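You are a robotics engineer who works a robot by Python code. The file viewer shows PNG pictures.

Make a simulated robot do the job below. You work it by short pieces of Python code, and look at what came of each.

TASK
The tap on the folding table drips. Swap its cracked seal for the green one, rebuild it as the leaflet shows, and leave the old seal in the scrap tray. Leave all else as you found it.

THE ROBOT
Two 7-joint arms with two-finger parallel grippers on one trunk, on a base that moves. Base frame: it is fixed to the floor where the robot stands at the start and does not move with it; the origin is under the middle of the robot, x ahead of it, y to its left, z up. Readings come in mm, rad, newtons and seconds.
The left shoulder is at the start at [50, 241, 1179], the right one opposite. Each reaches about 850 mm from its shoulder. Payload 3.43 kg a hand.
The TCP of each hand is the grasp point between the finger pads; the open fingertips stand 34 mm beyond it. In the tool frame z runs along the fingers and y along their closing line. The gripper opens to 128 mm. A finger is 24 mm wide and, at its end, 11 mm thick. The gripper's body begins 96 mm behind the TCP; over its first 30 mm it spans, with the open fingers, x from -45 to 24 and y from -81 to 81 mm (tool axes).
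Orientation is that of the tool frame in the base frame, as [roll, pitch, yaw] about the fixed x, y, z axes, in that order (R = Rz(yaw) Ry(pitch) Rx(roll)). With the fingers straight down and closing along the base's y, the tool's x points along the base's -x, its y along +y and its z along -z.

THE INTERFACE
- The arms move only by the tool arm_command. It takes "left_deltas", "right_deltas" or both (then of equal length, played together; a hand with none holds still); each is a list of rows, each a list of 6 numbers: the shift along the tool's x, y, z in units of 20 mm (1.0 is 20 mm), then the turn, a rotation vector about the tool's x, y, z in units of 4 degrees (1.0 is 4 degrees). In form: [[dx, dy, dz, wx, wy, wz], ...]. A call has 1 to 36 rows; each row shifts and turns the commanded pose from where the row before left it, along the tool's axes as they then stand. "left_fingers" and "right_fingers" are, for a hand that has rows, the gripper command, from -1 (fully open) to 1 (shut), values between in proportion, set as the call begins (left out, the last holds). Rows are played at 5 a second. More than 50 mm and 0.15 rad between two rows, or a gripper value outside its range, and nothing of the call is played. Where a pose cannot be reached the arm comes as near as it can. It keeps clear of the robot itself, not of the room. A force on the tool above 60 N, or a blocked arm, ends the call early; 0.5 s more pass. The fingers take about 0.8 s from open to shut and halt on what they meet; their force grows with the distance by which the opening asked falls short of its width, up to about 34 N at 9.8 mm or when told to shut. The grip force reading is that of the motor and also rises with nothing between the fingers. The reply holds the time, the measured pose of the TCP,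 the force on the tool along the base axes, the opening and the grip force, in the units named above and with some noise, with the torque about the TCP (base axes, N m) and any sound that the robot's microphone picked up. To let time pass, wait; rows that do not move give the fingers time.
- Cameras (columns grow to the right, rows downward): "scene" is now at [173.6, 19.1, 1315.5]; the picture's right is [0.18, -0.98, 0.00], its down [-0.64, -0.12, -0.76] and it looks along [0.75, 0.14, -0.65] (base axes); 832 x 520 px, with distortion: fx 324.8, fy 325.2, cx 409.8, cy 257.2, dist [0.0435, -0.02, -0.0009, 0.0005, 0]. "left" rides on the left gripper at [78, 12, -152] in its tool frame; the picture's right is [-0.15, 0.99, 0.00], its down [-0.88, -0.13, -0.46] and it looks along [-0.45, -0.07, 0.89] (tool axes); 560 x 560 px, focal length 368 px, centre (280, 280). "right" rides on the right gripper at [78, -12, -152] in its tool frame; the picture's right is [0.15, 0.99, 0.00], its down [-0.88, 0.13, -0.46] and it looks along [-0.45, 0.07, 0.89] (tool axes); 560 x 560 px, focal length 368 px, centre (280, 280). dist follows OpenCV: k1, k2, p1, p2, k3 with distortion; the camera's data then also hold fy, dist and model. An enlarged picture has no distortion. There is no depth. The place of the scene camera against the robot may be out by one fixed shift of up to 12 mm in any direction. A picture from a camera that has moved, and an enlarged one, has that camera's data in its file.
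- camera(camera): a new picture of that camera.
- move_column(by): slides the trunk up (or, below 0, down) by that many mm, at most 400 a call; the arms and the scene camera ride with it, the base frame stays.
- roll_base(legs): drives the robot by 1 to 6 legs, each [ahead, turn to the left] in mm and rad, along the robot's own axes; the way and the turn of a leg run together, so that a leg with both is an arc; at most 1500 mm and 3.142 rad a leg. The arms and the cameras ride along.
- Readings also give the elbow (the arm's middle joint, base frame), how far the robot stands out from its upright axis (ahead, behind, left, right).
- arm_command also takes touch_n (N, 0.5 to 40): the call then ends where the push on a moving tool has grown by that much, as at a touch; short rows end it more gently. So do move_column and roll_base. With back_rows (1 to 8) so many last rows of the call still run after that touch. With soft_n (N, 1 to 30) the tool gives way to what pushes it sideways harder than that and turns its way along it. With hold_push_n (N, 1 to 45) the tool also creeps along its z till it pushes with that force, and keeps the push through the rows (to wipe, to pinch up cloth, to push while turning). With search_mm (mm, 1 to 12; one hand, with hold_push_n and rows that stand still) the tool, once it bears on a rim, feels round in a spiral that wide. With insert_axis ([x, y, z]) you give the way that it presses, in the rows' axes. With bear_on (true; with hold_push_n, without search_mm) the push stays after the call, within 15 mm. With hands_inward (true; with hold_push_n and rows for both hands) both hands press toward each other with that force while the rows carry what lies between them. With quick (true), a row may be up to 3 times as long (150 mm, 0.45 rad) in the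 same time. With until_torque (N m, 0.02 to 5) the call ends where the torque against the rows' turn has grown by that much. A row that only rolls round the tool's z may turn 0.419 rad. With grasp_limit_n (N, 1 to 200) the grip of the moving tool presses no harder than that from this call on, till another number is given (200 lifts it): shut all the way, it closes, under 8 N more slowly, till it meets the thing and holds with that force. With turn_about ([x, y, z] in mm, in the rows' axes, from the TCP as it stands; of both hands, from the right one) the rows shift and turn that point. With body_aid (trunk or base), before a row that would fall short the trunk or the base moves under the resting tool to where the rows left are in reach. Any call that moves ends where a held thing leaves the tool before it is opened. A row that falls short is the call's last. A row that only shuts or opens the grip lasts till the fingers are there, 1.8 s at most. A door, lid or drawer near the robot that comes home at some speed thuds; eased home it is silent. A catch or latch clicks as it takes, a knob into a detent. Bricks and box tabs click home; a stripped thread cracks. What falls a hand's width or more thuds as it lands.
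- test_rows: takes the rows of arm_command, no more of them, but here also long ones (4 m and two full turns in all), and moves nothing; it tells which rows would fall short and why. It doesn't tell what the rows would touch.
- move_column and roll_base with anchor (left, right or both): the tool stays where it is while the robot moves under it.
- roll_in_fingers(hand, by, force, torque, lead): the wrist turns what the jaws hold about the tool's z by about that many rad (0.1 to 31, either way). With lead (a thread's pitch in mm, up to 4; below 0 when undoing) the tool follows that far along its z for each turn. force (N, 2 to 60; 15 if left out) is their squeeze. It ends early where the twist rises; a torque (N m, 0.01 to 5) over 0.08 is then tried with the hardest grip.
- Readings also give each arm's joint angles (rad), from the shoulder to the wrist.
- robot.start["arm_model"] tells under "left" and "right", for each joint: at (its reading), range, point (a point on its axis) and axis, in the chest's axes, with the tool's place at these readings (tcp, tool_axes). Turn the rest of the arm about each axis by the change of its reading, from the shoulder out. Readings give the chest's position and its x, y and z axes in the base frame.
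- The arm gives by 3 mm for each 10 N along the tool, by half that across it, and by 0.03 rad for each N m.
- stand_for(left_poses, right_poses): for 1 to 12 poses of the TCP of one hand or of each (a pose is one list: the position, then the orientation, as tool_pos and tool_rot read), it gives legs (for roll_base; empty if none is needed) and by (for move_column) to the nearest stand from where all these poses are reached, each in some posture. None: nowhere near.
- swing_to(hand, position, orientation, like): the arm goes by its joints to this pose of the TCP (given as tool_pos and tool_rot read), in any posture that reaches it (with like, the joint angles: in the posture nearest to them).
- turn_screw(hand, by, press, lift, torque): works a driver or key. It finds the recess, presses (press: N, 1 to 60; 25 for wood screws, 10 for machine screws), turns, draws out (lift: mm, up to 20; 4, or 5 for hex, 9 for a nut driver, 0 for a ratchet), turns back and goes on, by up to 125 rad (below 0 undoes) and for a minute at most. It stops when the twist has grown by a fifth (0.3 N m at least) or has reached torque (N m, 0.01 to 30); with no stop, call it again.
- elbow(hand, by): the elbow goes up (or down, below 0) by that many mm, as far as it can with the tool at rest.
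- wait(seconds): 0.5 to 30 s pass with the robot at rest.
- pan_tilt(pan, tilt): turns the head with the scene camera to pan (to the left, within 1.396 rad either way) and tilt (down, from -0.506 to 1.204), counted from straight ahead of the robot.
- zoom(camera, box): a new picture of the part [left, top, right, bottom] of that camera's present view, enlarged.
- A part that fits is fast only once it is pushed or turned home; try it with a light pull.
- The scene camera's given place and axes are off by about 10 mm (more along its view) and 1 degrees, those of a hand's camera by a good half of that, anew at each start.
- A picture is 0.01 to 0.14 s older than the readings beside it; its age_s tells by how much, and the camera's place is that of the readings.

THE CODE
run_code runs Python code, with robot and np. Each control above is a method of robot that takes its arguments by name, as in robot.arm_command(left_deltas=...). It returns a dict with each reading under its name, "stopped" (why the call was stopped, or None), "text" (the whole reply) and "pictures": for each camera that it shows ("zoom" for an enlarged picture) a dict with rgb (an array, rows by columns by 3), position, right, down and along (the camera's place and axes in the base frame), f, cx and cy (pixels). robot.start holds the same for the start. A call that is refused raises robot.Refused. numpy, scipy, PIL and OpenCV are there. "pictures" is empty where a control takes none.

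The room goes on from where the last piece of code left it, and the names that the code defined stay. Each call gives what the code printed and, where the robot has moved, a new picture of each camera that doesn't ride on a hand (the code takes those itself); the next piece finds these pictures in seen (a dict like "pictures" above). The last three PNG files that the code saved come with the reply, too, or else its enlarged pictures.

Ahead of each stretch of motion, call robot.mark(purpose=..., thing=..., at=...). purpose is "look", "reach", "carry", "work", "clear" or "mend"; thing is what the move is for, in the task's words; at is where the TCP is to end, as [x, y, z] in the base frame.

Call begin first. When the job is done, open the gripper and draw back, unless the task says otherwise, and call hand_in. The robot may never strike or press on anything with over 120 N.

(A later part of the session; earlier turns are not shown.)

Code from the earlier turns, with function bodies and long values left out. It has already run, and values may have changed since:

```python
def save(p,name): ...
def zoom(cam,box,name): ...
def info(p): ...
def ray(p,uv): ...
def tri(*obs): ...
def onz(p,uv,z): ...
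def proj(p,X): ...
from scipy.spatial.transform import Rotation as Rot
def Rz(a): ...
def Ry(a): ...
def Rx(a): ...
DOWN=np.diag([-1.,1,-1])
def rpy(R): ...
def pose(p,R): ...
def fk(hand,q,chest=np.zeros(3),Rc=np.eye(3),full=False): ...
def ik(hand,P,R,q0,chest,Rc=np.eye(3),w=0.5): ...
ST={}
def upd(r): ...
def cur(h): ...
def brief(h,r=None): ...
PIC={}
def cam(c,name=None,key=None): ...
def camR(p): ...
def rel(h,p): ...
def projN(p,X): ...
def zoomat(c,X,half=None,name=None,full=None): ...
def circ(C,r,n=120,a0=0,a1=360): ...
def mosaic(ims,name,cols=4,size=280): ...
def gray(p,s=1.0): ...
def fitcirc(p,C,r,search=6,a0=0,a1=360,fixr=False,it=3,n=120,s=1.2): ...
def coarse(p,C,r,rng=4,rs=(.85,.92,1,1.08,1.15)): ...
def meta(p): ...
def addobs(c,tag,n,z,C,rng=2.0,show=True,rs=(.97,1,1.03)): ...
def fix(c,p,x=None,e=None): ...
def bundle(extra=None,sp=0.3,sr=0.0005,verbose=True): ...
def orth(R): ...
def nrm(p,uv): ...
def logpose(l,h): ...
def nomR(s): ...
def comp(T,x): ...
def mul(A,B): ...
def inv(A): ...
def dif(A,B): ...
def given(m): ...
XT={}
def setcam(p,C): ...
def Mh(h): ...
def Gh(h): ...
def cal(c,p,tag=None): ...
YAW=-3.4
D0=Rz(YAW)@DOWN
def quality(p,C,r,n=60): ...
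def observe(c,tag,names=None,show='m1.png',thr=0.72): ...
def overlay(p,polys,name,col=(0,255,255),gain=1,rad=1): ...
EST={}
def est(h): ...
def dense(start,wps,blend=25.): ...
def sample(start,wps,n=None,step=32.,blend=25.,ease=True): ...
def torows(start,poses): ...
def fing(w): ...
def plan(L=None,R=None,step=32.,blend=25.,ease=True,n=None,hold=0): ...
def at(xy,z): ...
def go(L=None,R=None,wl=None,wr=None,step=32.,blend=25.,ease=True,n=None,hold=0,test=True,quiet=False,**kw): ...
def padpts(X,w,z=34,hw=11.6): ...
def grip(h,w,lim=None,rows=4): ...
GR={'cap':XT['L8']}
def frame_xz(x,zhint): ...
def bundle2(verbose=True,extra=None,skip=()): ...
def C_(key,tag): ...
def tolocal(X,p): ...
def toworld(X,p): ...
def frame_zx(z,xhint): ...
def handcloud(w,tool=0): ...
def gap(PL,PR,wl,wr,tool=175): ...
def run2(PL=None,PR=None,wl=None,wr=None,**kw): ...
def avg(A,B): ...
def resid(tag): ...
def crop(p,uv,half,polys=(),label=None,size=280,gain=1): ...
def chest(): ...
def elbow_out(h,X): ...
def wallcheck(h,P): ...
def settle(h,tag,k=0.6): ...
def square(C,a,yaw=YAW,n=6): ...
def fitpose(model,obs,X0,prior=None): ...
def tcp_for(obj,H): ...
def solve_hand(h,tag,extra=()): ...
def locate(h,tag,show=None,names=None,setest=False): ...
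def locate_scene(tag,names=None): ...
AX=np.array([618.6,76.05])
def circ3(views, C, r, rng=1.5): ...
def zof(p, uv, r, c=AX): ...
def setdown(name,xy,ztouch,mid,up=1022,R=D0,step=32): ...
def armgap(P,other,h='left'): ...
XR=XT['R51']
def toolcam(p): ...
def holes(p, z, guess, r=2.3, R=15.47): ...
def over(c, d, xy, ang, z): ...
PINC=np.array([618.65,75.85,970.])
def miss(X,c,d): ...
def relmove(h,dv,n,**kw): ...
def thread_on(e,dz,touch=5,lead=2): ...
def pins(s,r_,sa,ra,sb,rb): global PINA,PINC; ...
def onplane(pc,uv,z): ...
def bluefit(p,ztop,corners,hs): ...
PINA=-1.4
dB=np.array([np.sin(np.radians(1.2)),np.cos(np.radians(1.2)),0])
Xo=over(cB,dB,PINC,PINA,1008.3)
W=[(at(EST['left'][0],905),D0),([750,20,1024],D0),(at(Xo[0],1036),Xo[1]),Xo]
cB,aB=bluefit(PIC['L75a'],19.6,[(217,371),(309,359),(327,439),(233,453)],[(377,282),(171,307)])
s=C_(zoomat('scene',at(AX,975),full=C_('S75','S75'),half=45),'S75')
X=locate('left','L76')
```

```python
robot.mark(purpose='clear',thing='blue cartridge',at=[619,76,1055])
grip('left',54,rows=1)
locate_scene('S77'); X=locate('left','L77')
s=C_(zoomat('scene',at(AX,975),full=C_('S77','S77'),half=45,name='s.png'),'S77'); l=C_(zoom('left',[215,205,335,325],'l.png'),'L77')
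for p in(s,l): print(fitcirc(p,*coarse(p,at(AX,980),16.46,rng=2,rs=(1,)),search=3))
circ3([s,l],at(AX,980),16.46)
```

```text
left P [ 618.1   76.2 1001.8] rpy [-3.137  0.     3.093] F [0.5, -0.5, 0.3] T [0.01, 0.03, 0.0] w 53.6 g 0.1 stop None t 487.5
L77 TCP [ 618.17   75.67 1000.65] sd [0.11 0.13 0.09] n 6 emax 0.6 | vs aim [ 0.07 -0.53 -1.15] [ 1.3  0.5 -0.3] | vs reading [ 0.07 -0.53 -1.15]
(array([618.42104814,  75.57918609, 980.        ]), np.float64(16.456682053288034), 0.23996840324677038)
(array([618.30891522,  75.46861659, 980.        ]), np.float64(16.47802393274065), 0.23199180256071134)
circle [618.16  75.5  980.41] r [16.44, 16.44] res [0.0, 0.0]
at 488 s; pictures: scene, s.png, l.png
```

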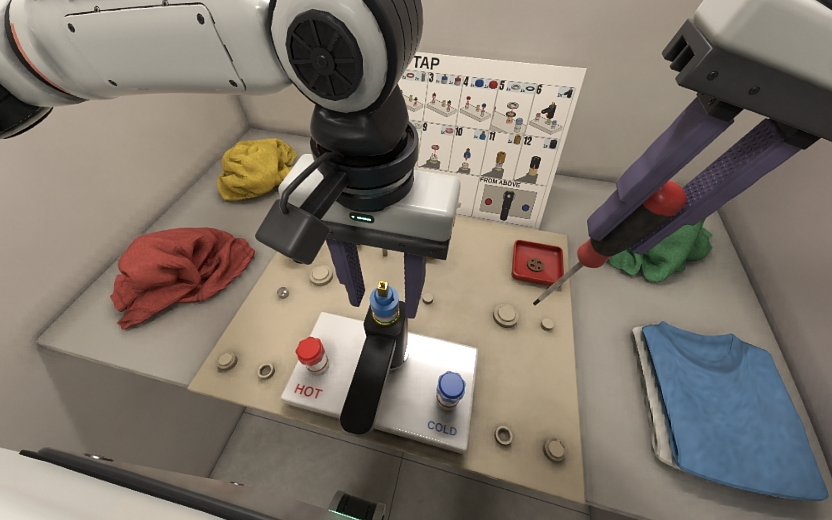

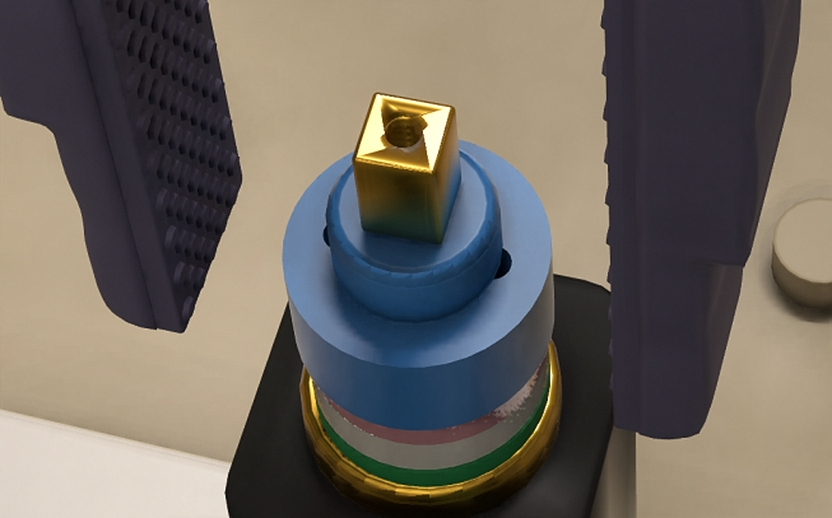

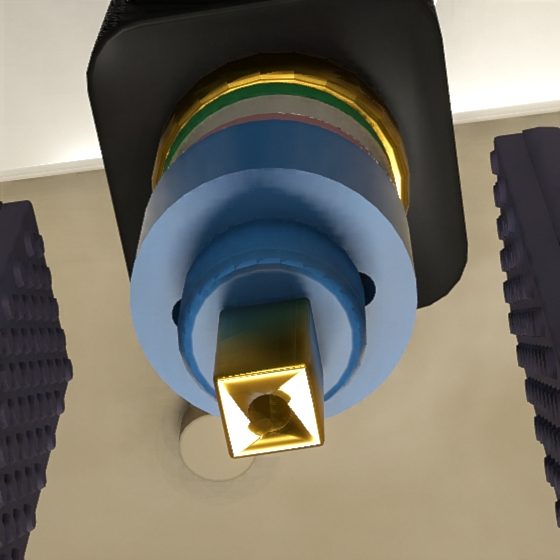

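```python
EST['left']=(X[0]+[.6,0,0],orth(Xo[1]+X[1]))
Sw=GR['sleeve_down'][0]+[.25,0,0]
robot.mark(purpose='reach',thing='brass sleeve',at=[float(Sw[0]),float(Sw[1]),841.5])
W=[(at(X[0],1064),Xo[1]),([780,58,1050],D0),(at(Sw,940),D0),(at(Sw,880),D0)]
go(L=W,blend=[14,70,30],step=36,wl=56)
X=settle('left','L78',0.6); PIC['L78a']=zoom('left',[205,170,345,310],'l.png')
l=C_('L78a','L78'); cs,rr,e=fitcirc(l,*coarse(l,at(Sw,836.6),20.4,rng=3,rs=(1,)),search=3); print(cs,rr,e)
locate_scene('S78'); locate('right','R78')
PIC['S78a']=zoomat('scene',at(AX,968),full=C_('S78','S78'),name='s.png'); PIC['R78a']=zoomat('right',at(AX,970),full=C_('R78','R78'),name='r.png',half=50)
cb=circ3([C_('S78a','S78'),C_('R78a','R78')],at(AX,980),16.46)
```

```text
left P [848.5  46.3 880.3] rpy [-3.14   0.     3.084] F [-0.7, 0.6, -0.3] T [0.02, 0.0, -0.04] w 55.8 g 0.0 stop None t 491.2
L78 TCP [848.69  46.11 880.26] sd [0.12 0.18 0.42] n 1 emax 0.1 | vs aim [0.16 1.16 0.26] [-2.3  0.9  2. ] | vs reading [ 0.19 -0.19 -0.04]
[848.55743411  44.67999182 836.6       ] 20.49696525078799 0.2433310829040424
  drop hot 2.4
R78 TCP [ 668.33 -141.95 1104.1 ] sd [0.25 0.18 0.17] n 7 emax 0.7 | vs aim [ 0.33 -1.95 -2.9 ] [4.1 2.4 2.2] | vs reading [-0.47 -0.25  0.1 ]
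circle [618.41  75.62 979.92] r [16.47, 16.45] res [0.0, 0.0]
at 491 s; pictures: scene, l.png, s.png, r.png
```

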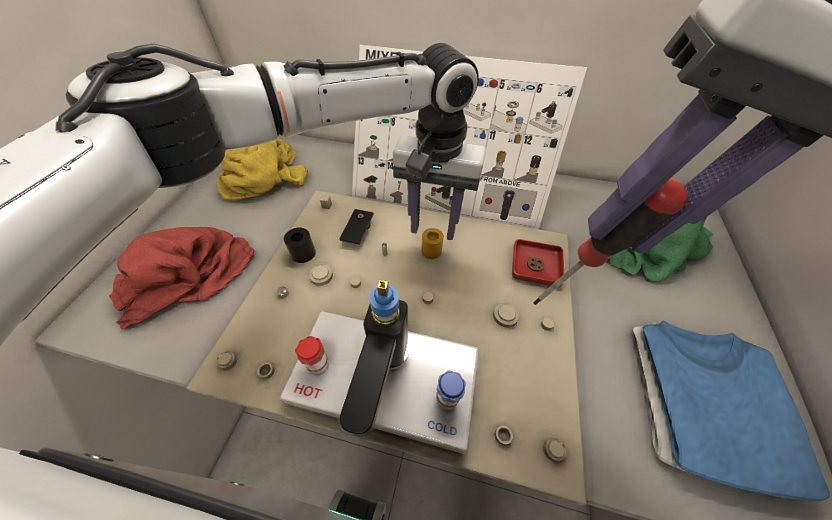

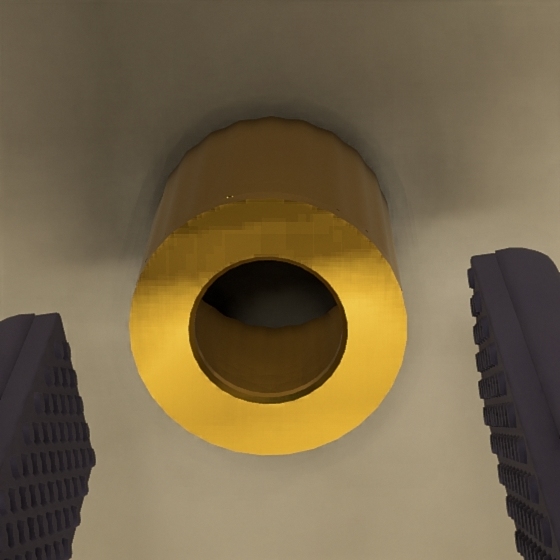

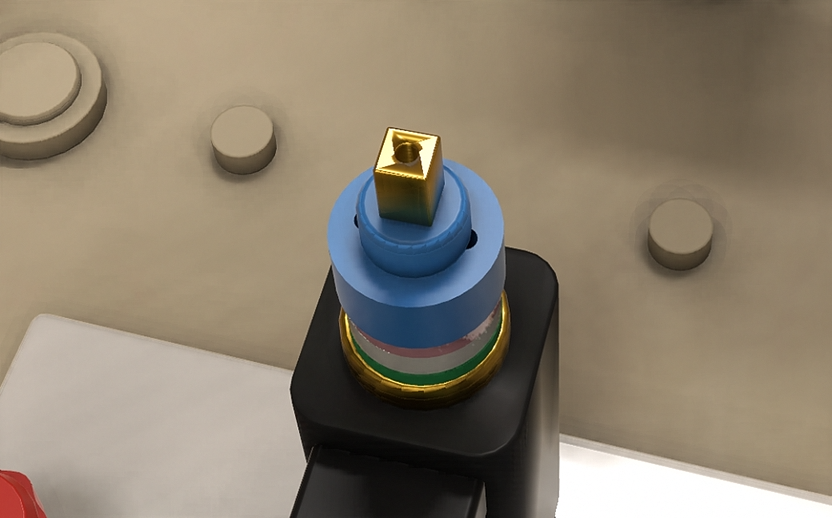

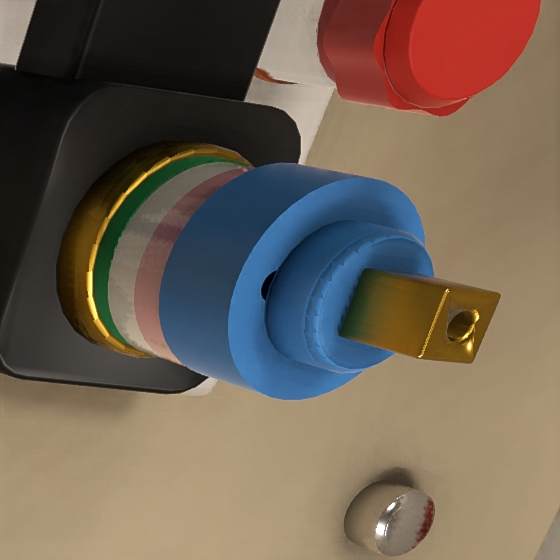

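```python
go(L=[(at(cs,841.5),D0)],step=14)
grip('left',0,rows=1)
X=locate('left','L79'); PIC['L79a']=zoom('left',[190,230,370,410],'l.png')
def rimfit(p,z,r,name='h.png'):
    pc=toolcam(p); C,rr,e=fitcirc(pc,*coarse(pc,[0,0,z],r,rng=3,rs=(1,)),search=3); print('rim',C.round(2),round(rr,2),round(e,2)); overlay(pc,[circ(C,rr,60)],name); return C,rr
cS,rr=rimfit(PIC['L79a'],X[0][2]-836.6,20.42)
```

```text
left P [848.8  45.6 841.7] rpy [-3.14   0.     3.084] F [-0.2, 0.6, -0.4] T [0.01, 0.04, 0.0] w 55.8 g 0.1 stop None t 492.6
left P [848.7  45.5 842.2] rpy [-3.14   0.     3.084] F [0.1, -0.1, 0.6] T [0.03, 0.01, 0.02] w 40.4 g 34.3 stop None t 493.7
L79 TCP [848.53  44.75 841.73] sd [0.43 0.44 0.43] n 0 emax 0.0 | vs aim [-0.03  0.07  0.23] [-2.1  0.3  1.7] | vs reading [-0.17 -0.75 -0.47]
rim [ 0.77 -0.14  5.13] 20.42 0.24
at 494 s; pictures: scene, l.png, h.png
```

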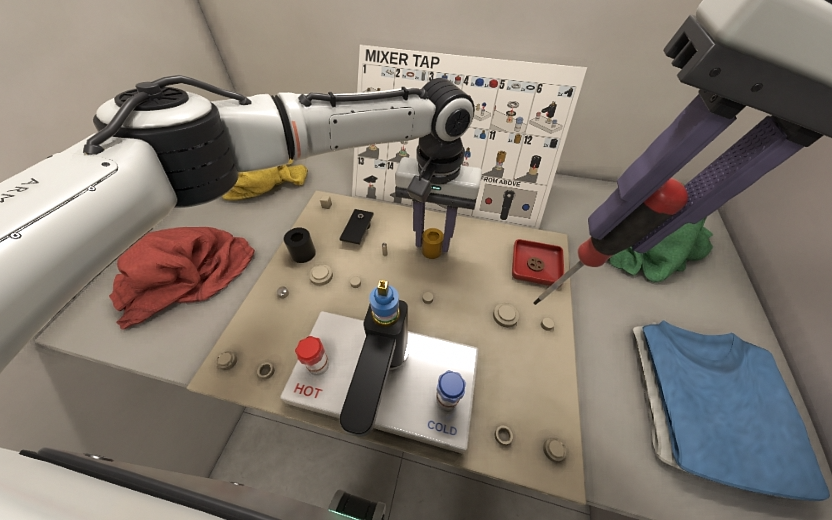

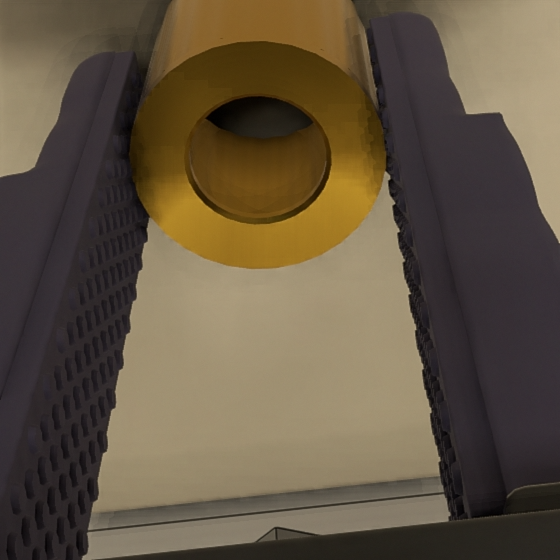

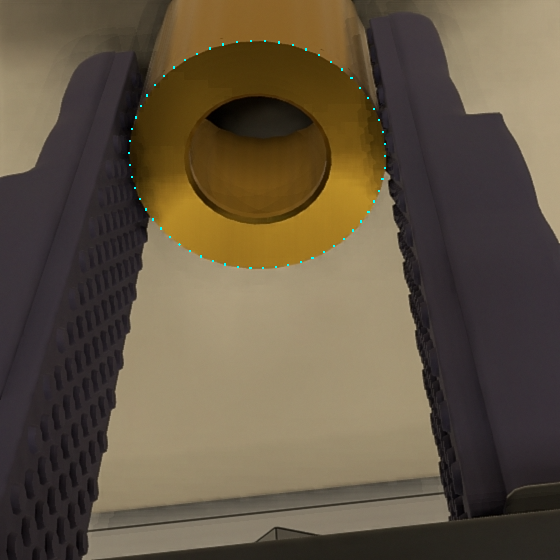

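```python
AXn=np.array([618.55,75.8]); Pn=AXn-(D0@cS)[:2]
robot.mark(purpose='carry',thing='brass sleeve',at=[float(Pn[0]),float(Pn[1]),995])
W=[(at(cs,935),D0),([780,58,1078],D0),(at(Pn,1088),D0),(at(Pn,1033),D0)]
P=sample(est('left'),W,blend=[30,70,16],step=32); print(gap(P,[XR]*len(P),41,29)); print([toworld(p,[0,0,49.4]).round(0).tolist() for p in P][-9:])
go(L=W,blend=[30,70,16],step=32)
X=locate('left','L80'); print('bottom centre off',(toworld(X,cS+[0,0,44.3])-at(AXn,980)).round(2))
locate_scene('S80'); s=C_(zoomat('scene',at(AX,995),full=C_('S80','S80')),'S80')
overlay(s,[circ(toworld(X,cS),20.42,40),circ(toworld(X,cS+[0,0,44.3]),20.42,40)],'s.png')
```

```text
[144, 142, 140, 140, 135, 125, 114, 92, 72, 56, 42, 42, 40, 40, 42, 46, 51, 57, 59, 61]
[[737.0, 63.0, 1029.0], [709.0, 66.0, 1033.0], [681.0, 69.0, 1035.0], [653.0, 72.0, 1037.0], [625.0, 75.0, 1036.0], [619.0, 76.0, 1015.0], [619.0, 76.0, 998.0], [619.0, 76.0, 989.0], [619.0, 76.0, 984.0]]
left P [ 620.    76.6 1033.1] rpy [-3.14   0.     3.084] F [0.0, 0.3, -1.4] T [0.04, 0.02, -0.01] w 40.4 g 33.6 stop None t 498.1
L80 TCP [ 619.2    76.49 1033.39] sd [0.1  0.11 0.07] n 10 emax 0.8 | vs aim [-0.12  0.6   0.39] [-1.8  0.6  1.4] | vs reading [-0.8  -0.11  0.29]
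bottom centre off [-0.15  0.51  3.96]
at 498 s; pictures: scene, s.png
```

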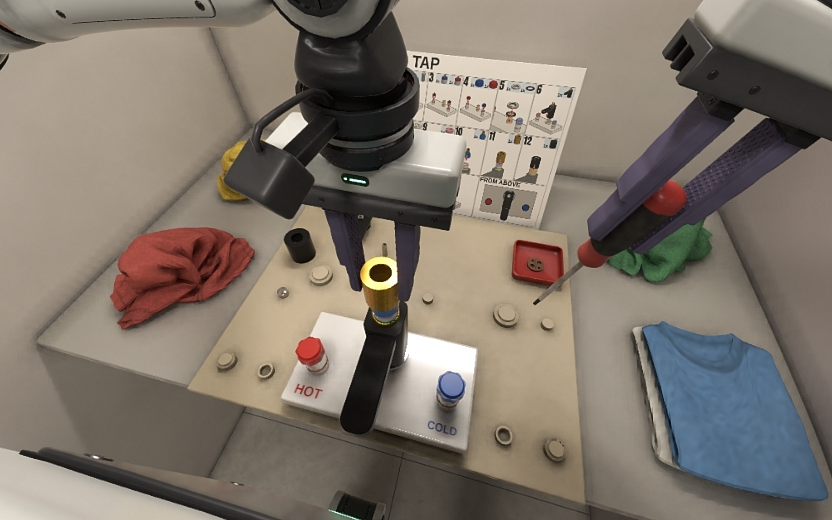

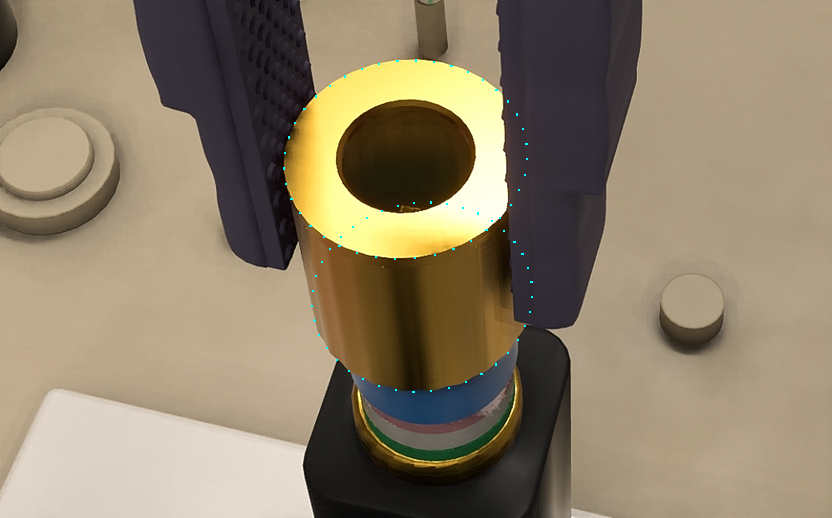

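```python
robot.mark(purpose='work',thing='brass sleeve',at=[619.3,76,989])
EST['left']=X
r=thread_on(np.array([-.25,.5]),-43,touch=5)
X=locate('left','L81'); print('top centre',toworld(X,cS).round(2))
PIC['R81a']=zoomat('right',at(AX,960),full=C_('R78','R78'),name='r.png',half=60); zoomat('scene',at(AX,970),full=C_('S80','S80'),name='s.png');
```

```text
left P [618.8  75.  994.2] rpy [-3.14   0.     3.084] F [-0.5, 0.2, 0.9] T [0.03, 0.0, -0.04] w 40.4 g 33.8 stop stopped in row 20 (left hand): the force on the tool changed by as much as was asked; the commanded pose now lies on the row's line, as far along as the tool got t 502.6
L81 TCP [619.59  75.86 994.62] sd [0.1  0.12 0.09] n 7 emax 0.6 | vs aim [0.79 0.86 0.42] [-0.3  0.2 -0.2] | vs reading [0.79 0.86 0.42]
top centre [618.81  75.75 989.49]
at 503 s; pictures: scene, r.png, s.png
```

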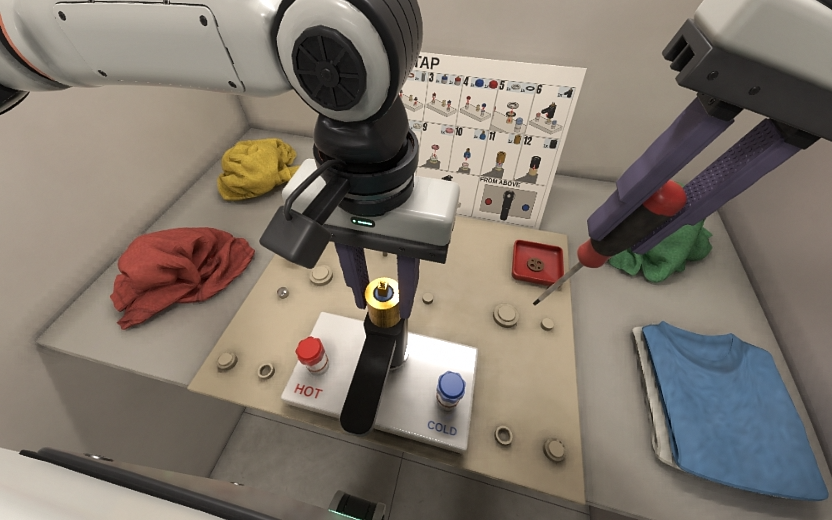

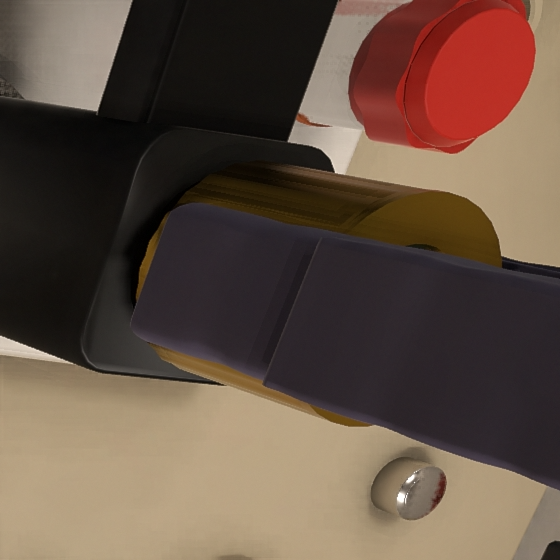

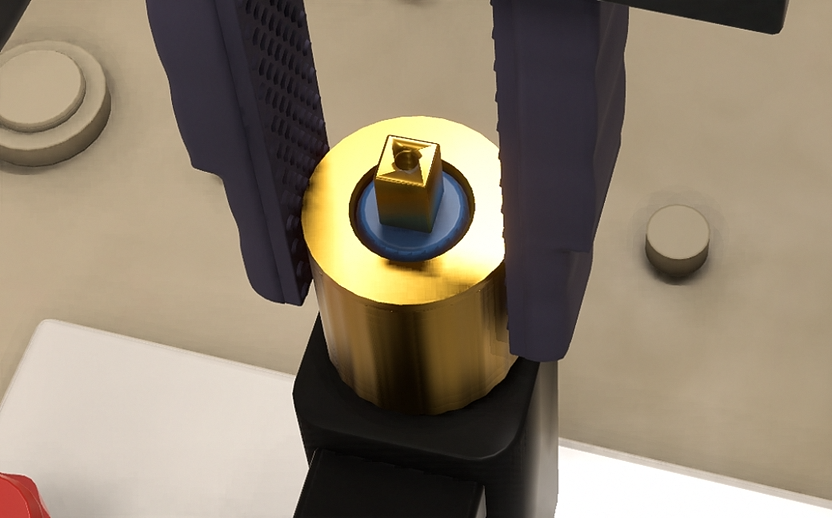

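```python
r=upd(robot.roll_in_fingers(hand='left',by=12.6,force=15,torque=0.5,lead=1.5)); EST.pop('left',None); print(r['text'][-200:]); brief('left')
def sleeve_top(tag,z,r=20.4):
    locate_scene('S'+tag); locate('right','R'+tag)
    s=C_(zoomat('scene',at(AX,975),full=C_('S'+tag,'S'+tag),name='s.png'),'S'+tag); r_=C_(zoomat('right',at(AX,975),full=C_('R'+tag,'R'+tag),half=60,name='r.png'),'R'+tag)
    return circ3([s,r_],at(AX,z),r,rng=2.5)
sleeve_top('82',986.5)
```

```text
hest position: [280.5, -1.5, 1177.2]
chest axes: [[0.9982, -0.0603, -0.0001], [0.0603, 0.9982, 0.0], [0.0001, 0.0, 1.0]]
head pan, tilt: [0.25, 0.901]
stops so far: 1
fingers rolled: 12.601
strokes: 5
left P [617.9  76.5 990.5] rpy [ 3.14e+00 -3.00e-03 -9.90e-02] F [-0.4, 0.2, -0.4] T [0.01, 0.0, -0.02] w 62.0 g 0.0 stop None t 543.0
  drop hot 2.7
R82 TCP [ 668.31 -141.99 1104.16] sd [0.25 0.18 0.17] n 7 emax 0.6 | vs aim [ 0.31 -1.99 -2.84] [4.1 2.4 2.1] | vs reading [-0.49 -0.29  0.16]
circle [618.89  76.27 986.62] r [20.44, 20.43] res [0.0, 0.0]
at 543 s; pictures: scene, s.png, r.png
```

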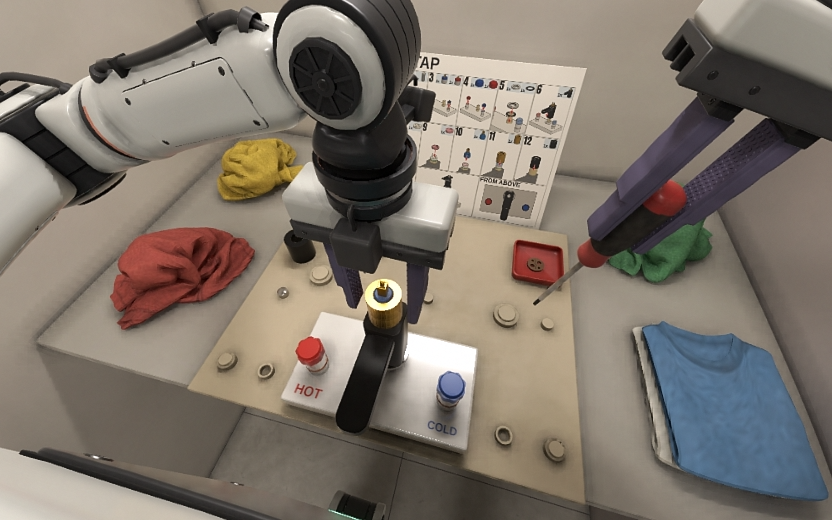

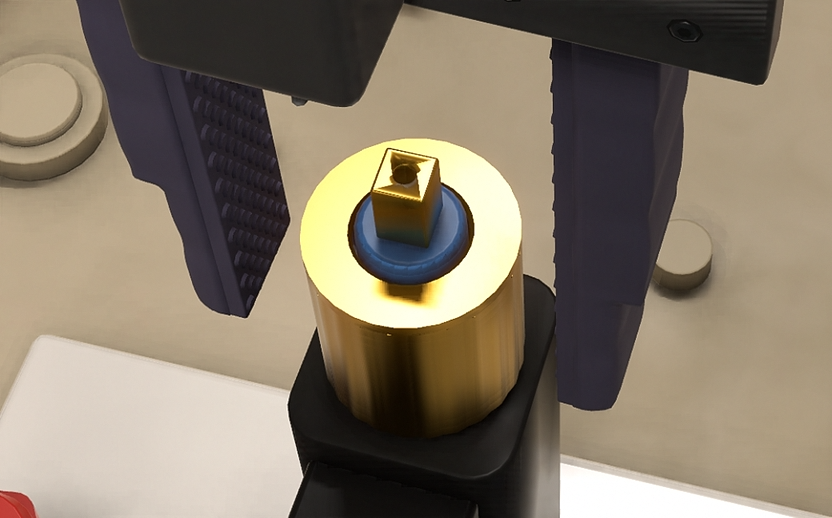

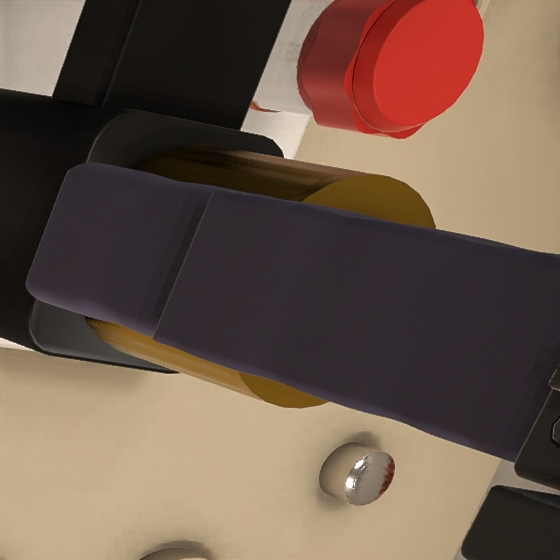

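```python
r=upd(robot.roll_in_fingers(hand='left',by=16,force=15,torque=0.6,lead=1.5)); EST.pop('left',None); print(r['text'][-260:]); brief('left'); print(ST['left_joint angles'],ST['left_elbow'])
sleeve_top('83',984); resid('S83')
```

```text
hest position: [280.5, -1.5, 1177.2]
chest axes: [[0.9982, -0.0603, -0.0001], [0.0603, 0.9982, 0.0], [0.0001, 0.0, 1.0]]
head pan, tilt: [0.25, 0.901]
stops so far: 1
fingers rolled: 13.09
strokes: 6
stopped: the twist at the wrist rose to the torque asked for
left P [618.4  75.7 986.6] rpy [ 3.142 -0.01  -0.655] F [0.8, 0.0, -0.1] T [0.0, -0.03, -0.01] w 62.3 g 0.0 stop the twist at the wrist rose to the torque asked for t 602.5
[1.312, 0.522, -1.138, 2.182, 1.546, -1.939, -2.131] [623.8, 355.8, 1112.6]
R83 TCP [ 668.31 -141.99 1104.18] sd [0.25 0.18 0.17] n 7 emax 0.5 | vs aim [ 0.31 -1.99 -2.82] [4.1 2.4 2.1] | vs reading [-0.49 -0.29  0.08]
circle [618.72  76.26 983.54] r [20.37, 20.4] res [0.0, 0.0]
   lpL [-0.   -0.05]   spR [-0.03 -0.03]   lpR [-0.07  0.02]   spRR [0.07 0.06]   ringL [0.02 0.01]   pedFL [0.03 0.03]   ringR [-0.03 -0.01]   pedFR [ 0.05 -0.07]   cold [-0.04  0.04]
at 603 s; pictures: scene, s.png, r.png
```

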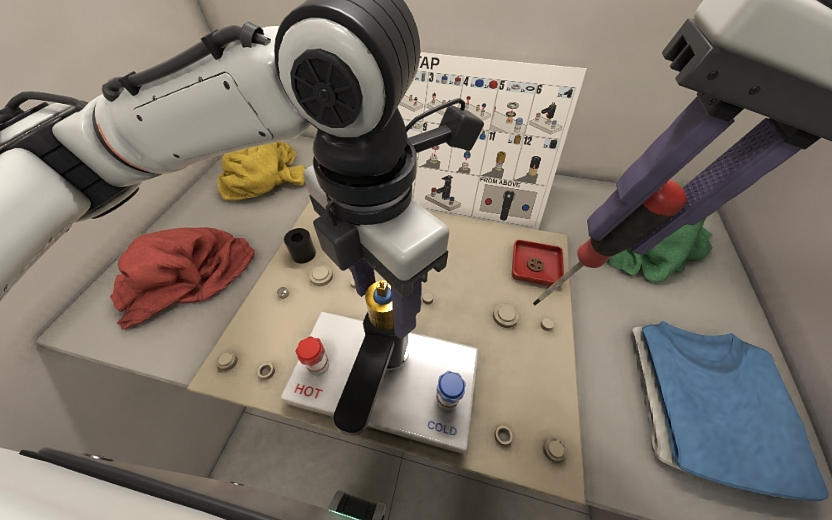

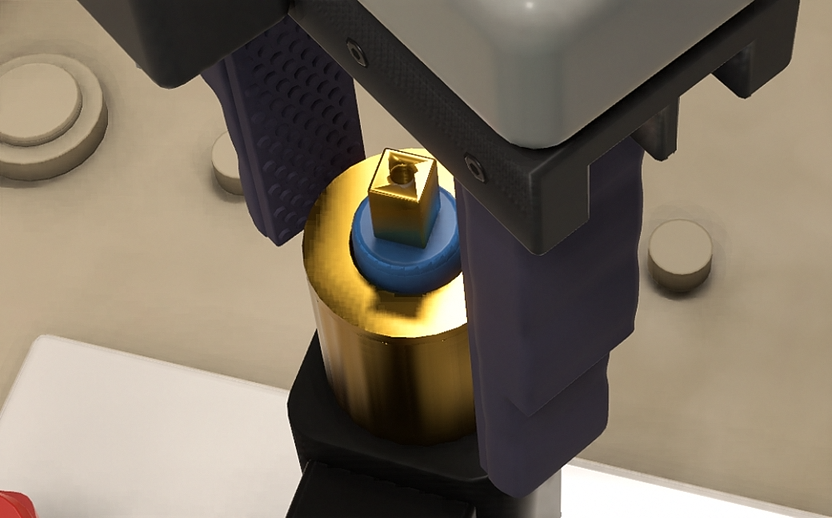

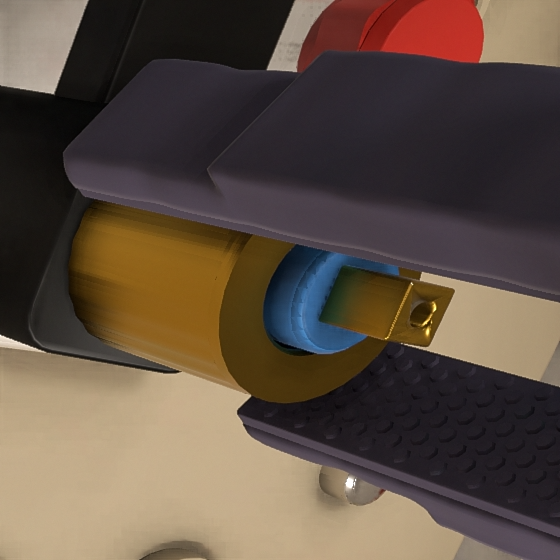

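```python
c=cur('left'); psi=np.degrees(rpy(c[1])[2])-180; print(psi)
Hw=GR['shroud_down'][0]+[-.1,0,0]
n=34; Pp_=sample((c[0],D0),[(at(c[0],1066),D0),([740,225,1050],D0),(at(Hw,940),D0),(at(Hw,886),D0)],n=n,blend=[16,70,30])
tt=np.array([p[0][0] for p in sample((np.zeros(3),D0),[([100,0,0],D0)],n=n)])/100
tilt=Rot.from_matrix(c[1]@(Rz(psi)@DOWN).T).as_rotvec()
P=[(p[0],Rot.from_rotvec(tilt*(1-t)).as_matrix()@Rz(psi+(YAW-psi)*t)@DOWN) for p,t in zip(Pp_,tt)]
EST['left']=c; rows=np.array(torows(c,P)); print(np.linalg.norm(rows[:,3:],axis=1).max()*4*np.pi/180,np.linalg.norm(rows[:,:3],axis=1).max()*20)
print(gap(P,[XR]*n,62,29),wallcheck('left',P)); print(robot.test_rows(left_deltas=rows.tolist())['text'])
```

```text
-217.5287355810689
0.13958031004758356 16.819266288129327
[76, 77, 79, 82, 79, 67, 58, 54, 65, 74, 80, 96, 111, 130, 152, 178, 207, 233, 245, 254, 255, 257, 260, 266, 273, 283, 294, 306, 316, 319, 317, 317, 317, 317] 128
every row is in reach
at 603 s; pictures: scene
```

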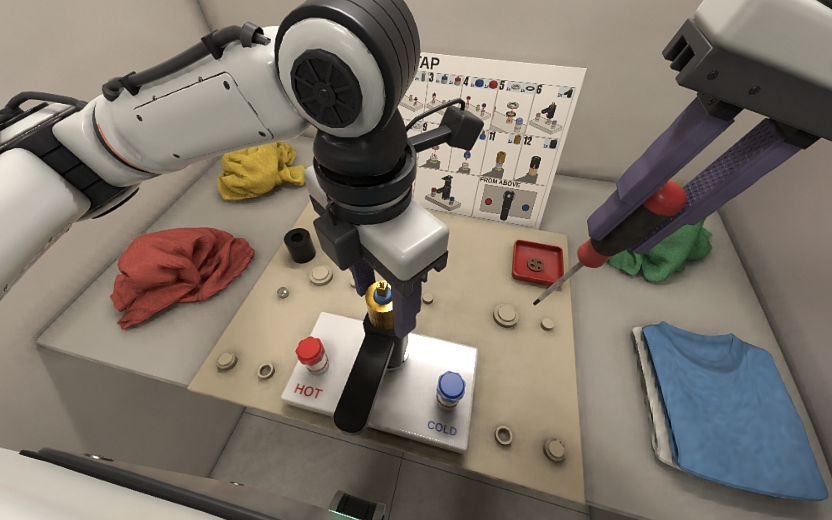

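```python
robot.mark(purpose='reach',thing='black shroud',at=[float(Hw[0]),float(Hw[1]),850])
r=run2(PL=P,wl=64); print(ST['left_elbow'],ST['left_joint angles'])
X=settle('left','L84',0.6); PIC['L84a']=zoom('left',[195,160,355,320],'l.png')
l=C_('L84a','L84'); ch_,rr,e=fitcirc(l,*coarse(l,at(Hw,842.2),23.7,rng=4,rs=(1,)),search=3); print(ch_,rr,e)
cs_=sleeve_top('84',983.6)
```

```text
left P [793.2 294.2 887. ] rpy [ 3.14  -0.005  3.086] F [0.3, 0.1, -0.1] T [0.02, -0.03, 0.01] w 64.1 g 0.0 stop None t 609.8
[552.4, 467.7, 1159.2] [1.471, 0.967, -1.606, 1.588, 1.513, -1.457, 0.628]
L84 TCP [793.55 293.76 886.69] sd [0.14 0.16 0.32] n 2 emax 0.4 | vs aim [-0.28  0.9   0.69] [0.9 3.8 3.5] | vs reading [ 0.35 -0.44 -0.31]
[793.69802824 292.55688593 842.2       ] 23.630172344697854 0.24559795925028494
  drop hot 3.0
R84 TCP [ 668.35 -141.99 1104.11] sd [0.25 0.18 0.17] n 7 emax 0.6 | vs aim [ 0.35 -1.99 -2.89] [4.  2.3 2.1] | vs reading [-0.45 -0.29  0.11]
circle [618.66  76.21 983.61] r [20.45, 20.41] res [0.0, 0.0]
at 610 s; pictures: scene, l.png, s.png, r.png
```

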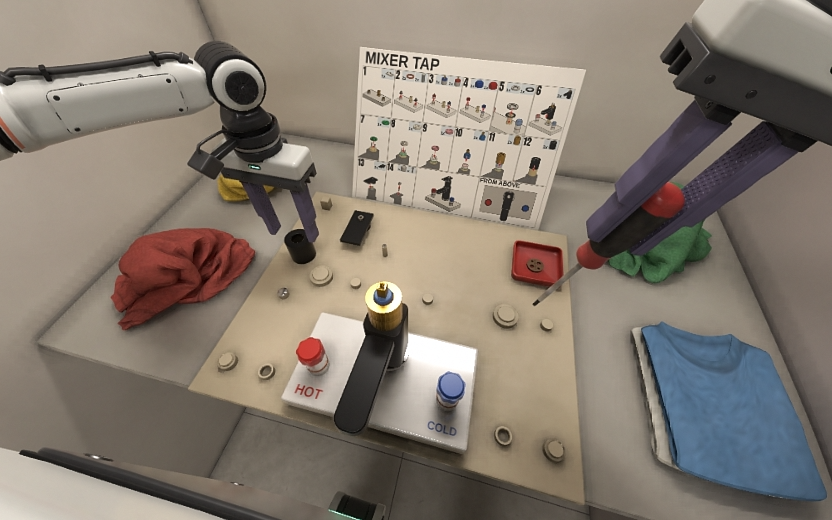

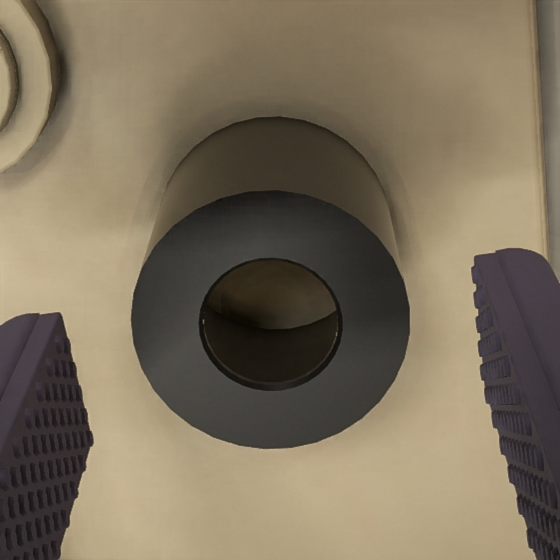

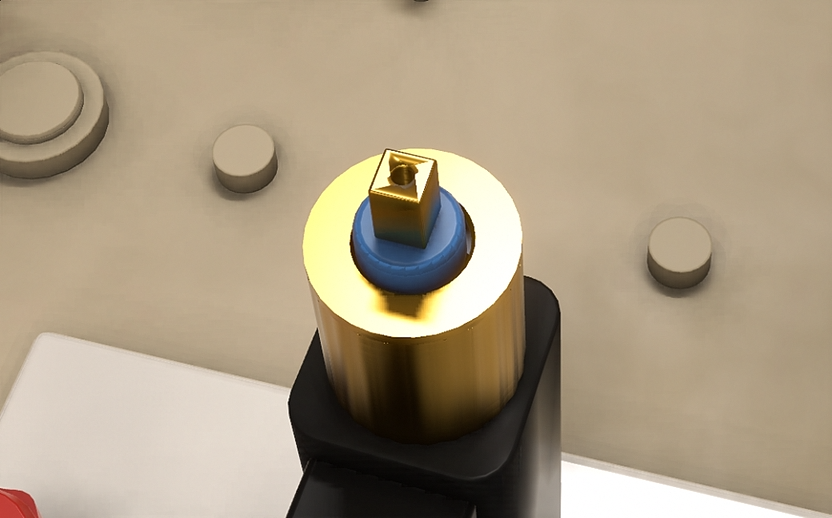

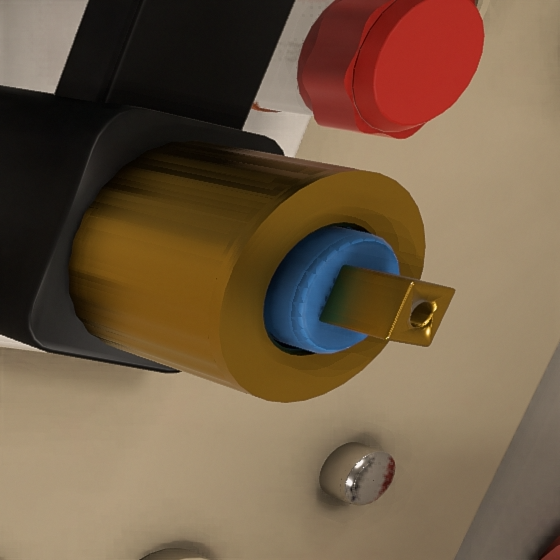

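```python
go(L=[(at(ch_,849.5),D0)],step=14)
grip('left',0,rows=1)
X=locate('left','L85'); PIC['L85a']=zoom('left',[190,200,370,380],'l.png')
cH,rr=rimfit(PIC['L85a'],X[0][2]-842.2,23.68)
AXn=cs_[:2].copy(); Pn=AXn-(D0@cH)[:2]; LH=49.9
robot.mark(purpose='carry',thing='black shroud',at=[float(Pn[0]),float(Pn[1]),995])
W=[(at(ch_,935),D0),([740,225,1080],D0),(at(Pn,1094),D0),(at(Pn,984+3.5+cH[2]+LH),D0)]
P=sample(est('left'),W,blend=[30,70,16],step=32); print([toworld(p,[0,0,57]).round(0).tolist() for p in P][-9:])
go(L=W,blend=[30,70,16],step=32)
X=locate('left','L86'); print('bottom centre off',(toworld(X,cH+[0,0,LH])-at(AXn,983.6)).round(2))
locate_scene('S86'); s=C_(zoomat('scene',at(AX,1000),full=C_('S86','S86')),'S86')
overlay(s,[circ(toworld(X,cH),23.68,40),circ(toworld(X,cH+[0,0,LH]),23.68,40)],'s.png',gain=1.5)
```

```text
left P [792.5 294.4 849.9] rpy [ 3.14  -0.005  3.086] F [0.7, 0.1, -0.4] T [0.01, 0.0, 0.0] w 64.1 g 0.1 stop None t 611.0
left P [793.  294.3 850. ] rpy [3.138e+00 2.000e-03 3.085e+00] F [-0.1, -1.3, -0.5] T [0.02, 0.02, 0.02] w 46.8 g 34.0 stop None t 612.3
L85 TCP [793.27 294.08 850.16] sd [0.12 0.16 0.3 ] n 2 emax 0.5 | vs aim [-0.43  1.52  0.66] [ 2.3 -0.9  1.8] | vs reading [ 0.27 -0.22  0.16]
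rim [-0.45 -0.02  7.96] 23.56 0.26
[[697.0, 172.0, 1028.0], [679.0, 150.0, 1030.0], [660.0, 128.0, 1032.0], [642.0, 105.0, 1034.0], [625.0, 84.0, 1036.0], [618.0, 76.0, 1019.0], [618.0, 76.0, 1003.0], [618.0, 76.0, 993.0], [618.0, 76.0, 988.0]]
left P [ 618.7   76.5 1046.7] rpy [3.140e+00 2.000e-03 3.085e+00] F [-0.4, 0.0, -0.5] T [-0.04, -0.02, -0.02] w 46.8 g 33.7 stop None t 616.8
L86 TCP [ 618.13   76.94 1046.91] sd [0.13 0.14 0.08] n 9 emax 0.7 | vs aim [-0.08  0.68  1.55] [ 2.  -1.9  2. ] | vs reading [-0.57  0.44  0.21]
bottom centre off [0.03 0.79 5.45]
at 617 s; pictures: scene, l.png, h.png, s.png
```

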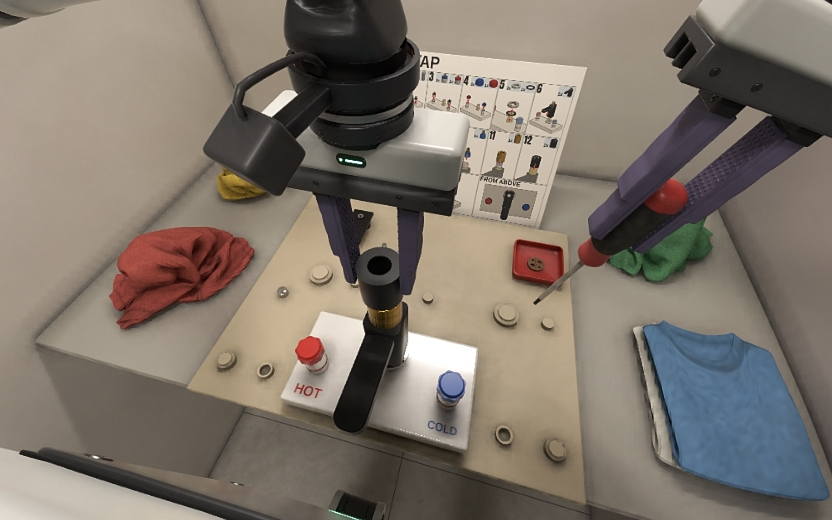

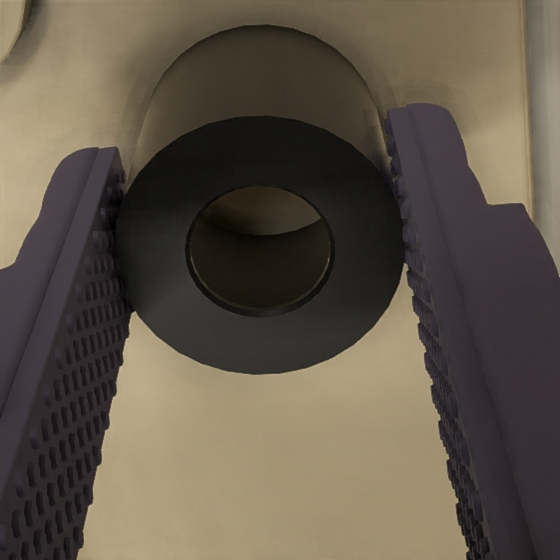

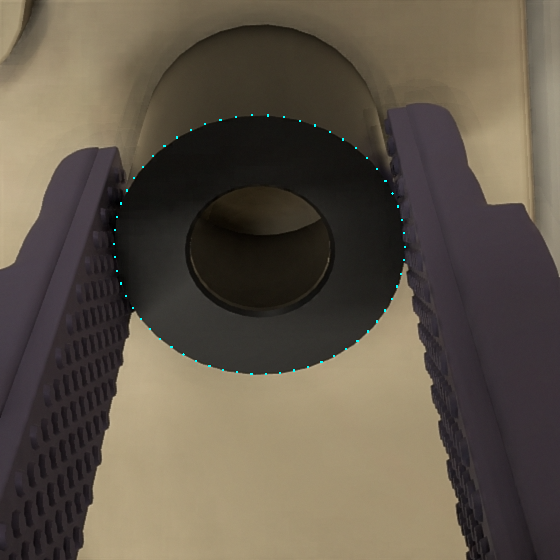

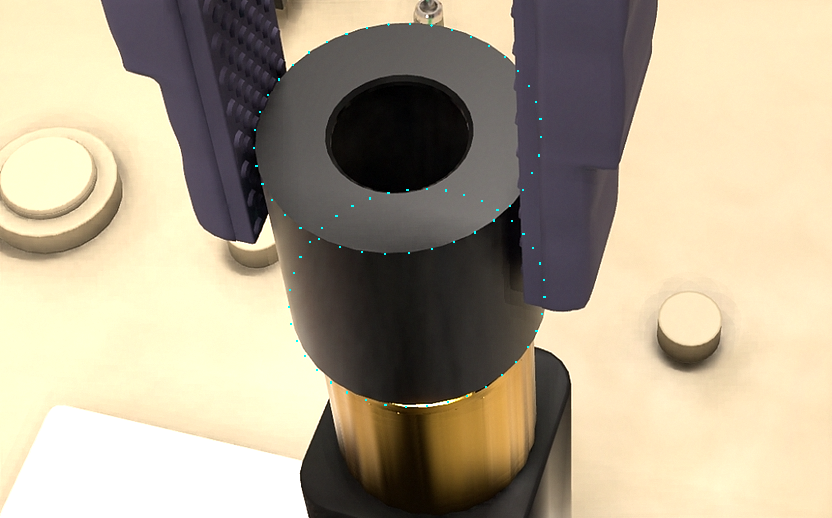

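```python
robot.mark(purpose='work',thing='black shroud',at=[618.2,76.2,996])
EST['left']=X
r=thread_on(np.array([.15,.75]),-53,touch=7)
X=locate('left','L87'); print('top centre',toworld(X,cH).round(2))
zoomat('scene',at(AX,970),full=C_('S86','S86'),name='s.png');
```

```text
left P [618.   75.7 997.1] rpy [3.136e+00 2.000e-03 3.085e+00] F [-0.2, 0.4, 0.0] T [0.04, 0.0, 0.0] w 46.8 g 34.4 stop stopped in row 24 (left hand): the force on the tool changed by as much as was asked; the commanded pose now lies on the row's line, as far along as the tool got t 622.4
heard snap
L87 TCP [617.76  76.07 996.47] sd [0.11 0.12 0.09] n 7 emax 0.7 | vs aim [-0.24  0.37 -0.63] [-0.9  0.3 -0.8] | vs reading [-0.24  0.37 -0.63]
top centre [618.22  76.06 988.52]
at 622 s; pictures: scene, s.png
```

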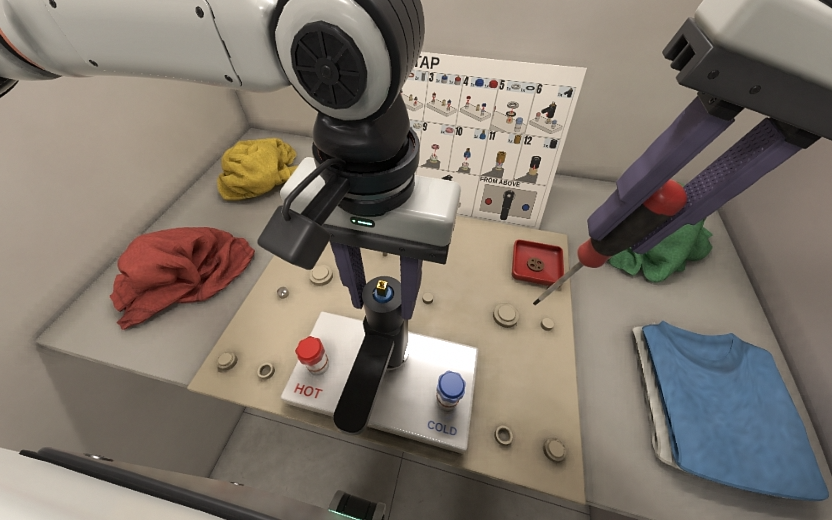

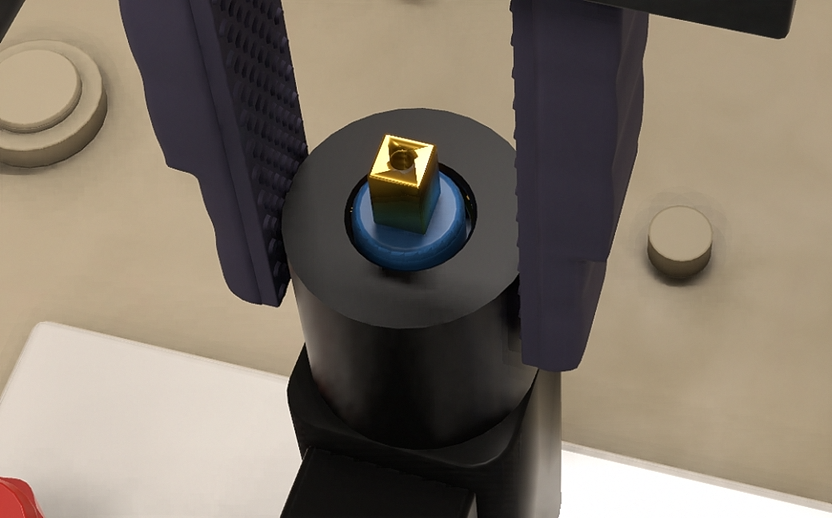

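```python
EST['left']=X
r=relmove('left',[0,0,3.0],10,touch_n=1.8); print(r['text'][-250:])
X=locate('left','L88'); p=zoom('left',[190,200,370,380],'l.png'); rimfit(p,8.6,23.68)
```

```text
left P [617.9  75.7 997.1] rpy [3.136e+00 2.000e-03 3.085e+00] F [0.1, 2.2, 0.1] T [0.09, -0.03, 0.01] w 46.8 g 33.5 stop stopped in row 2 (left hand): the force on the tool changed by as much as was asked; the commanded pose now lies on the row's line, as far along as the tool got t 623.4
0604, 0.9982, -0.0001], [0.0001, 0.0, 1.0]]
head pan, tilt: [0.25, 0.901]
stops so far: 1
stopped in row 2 (left hand): the force on the tool changed by as much as was asked; the commanded pose now lies on the row's line, as far along as the tool got
L88 TCP [617.72  76.05 996.48] sd [0.11 0.12 0.09] n 7 emax 0.7 | vs aim [-0.18  0.35 -0.62] [-1.  0. -1.] | vs reading [-0.18  0.35 -0.62]
rim [-0.77 -0.08  8.6 ] 23.69 0.24
at 623 s; pictures: scene, l.png, h.png
```

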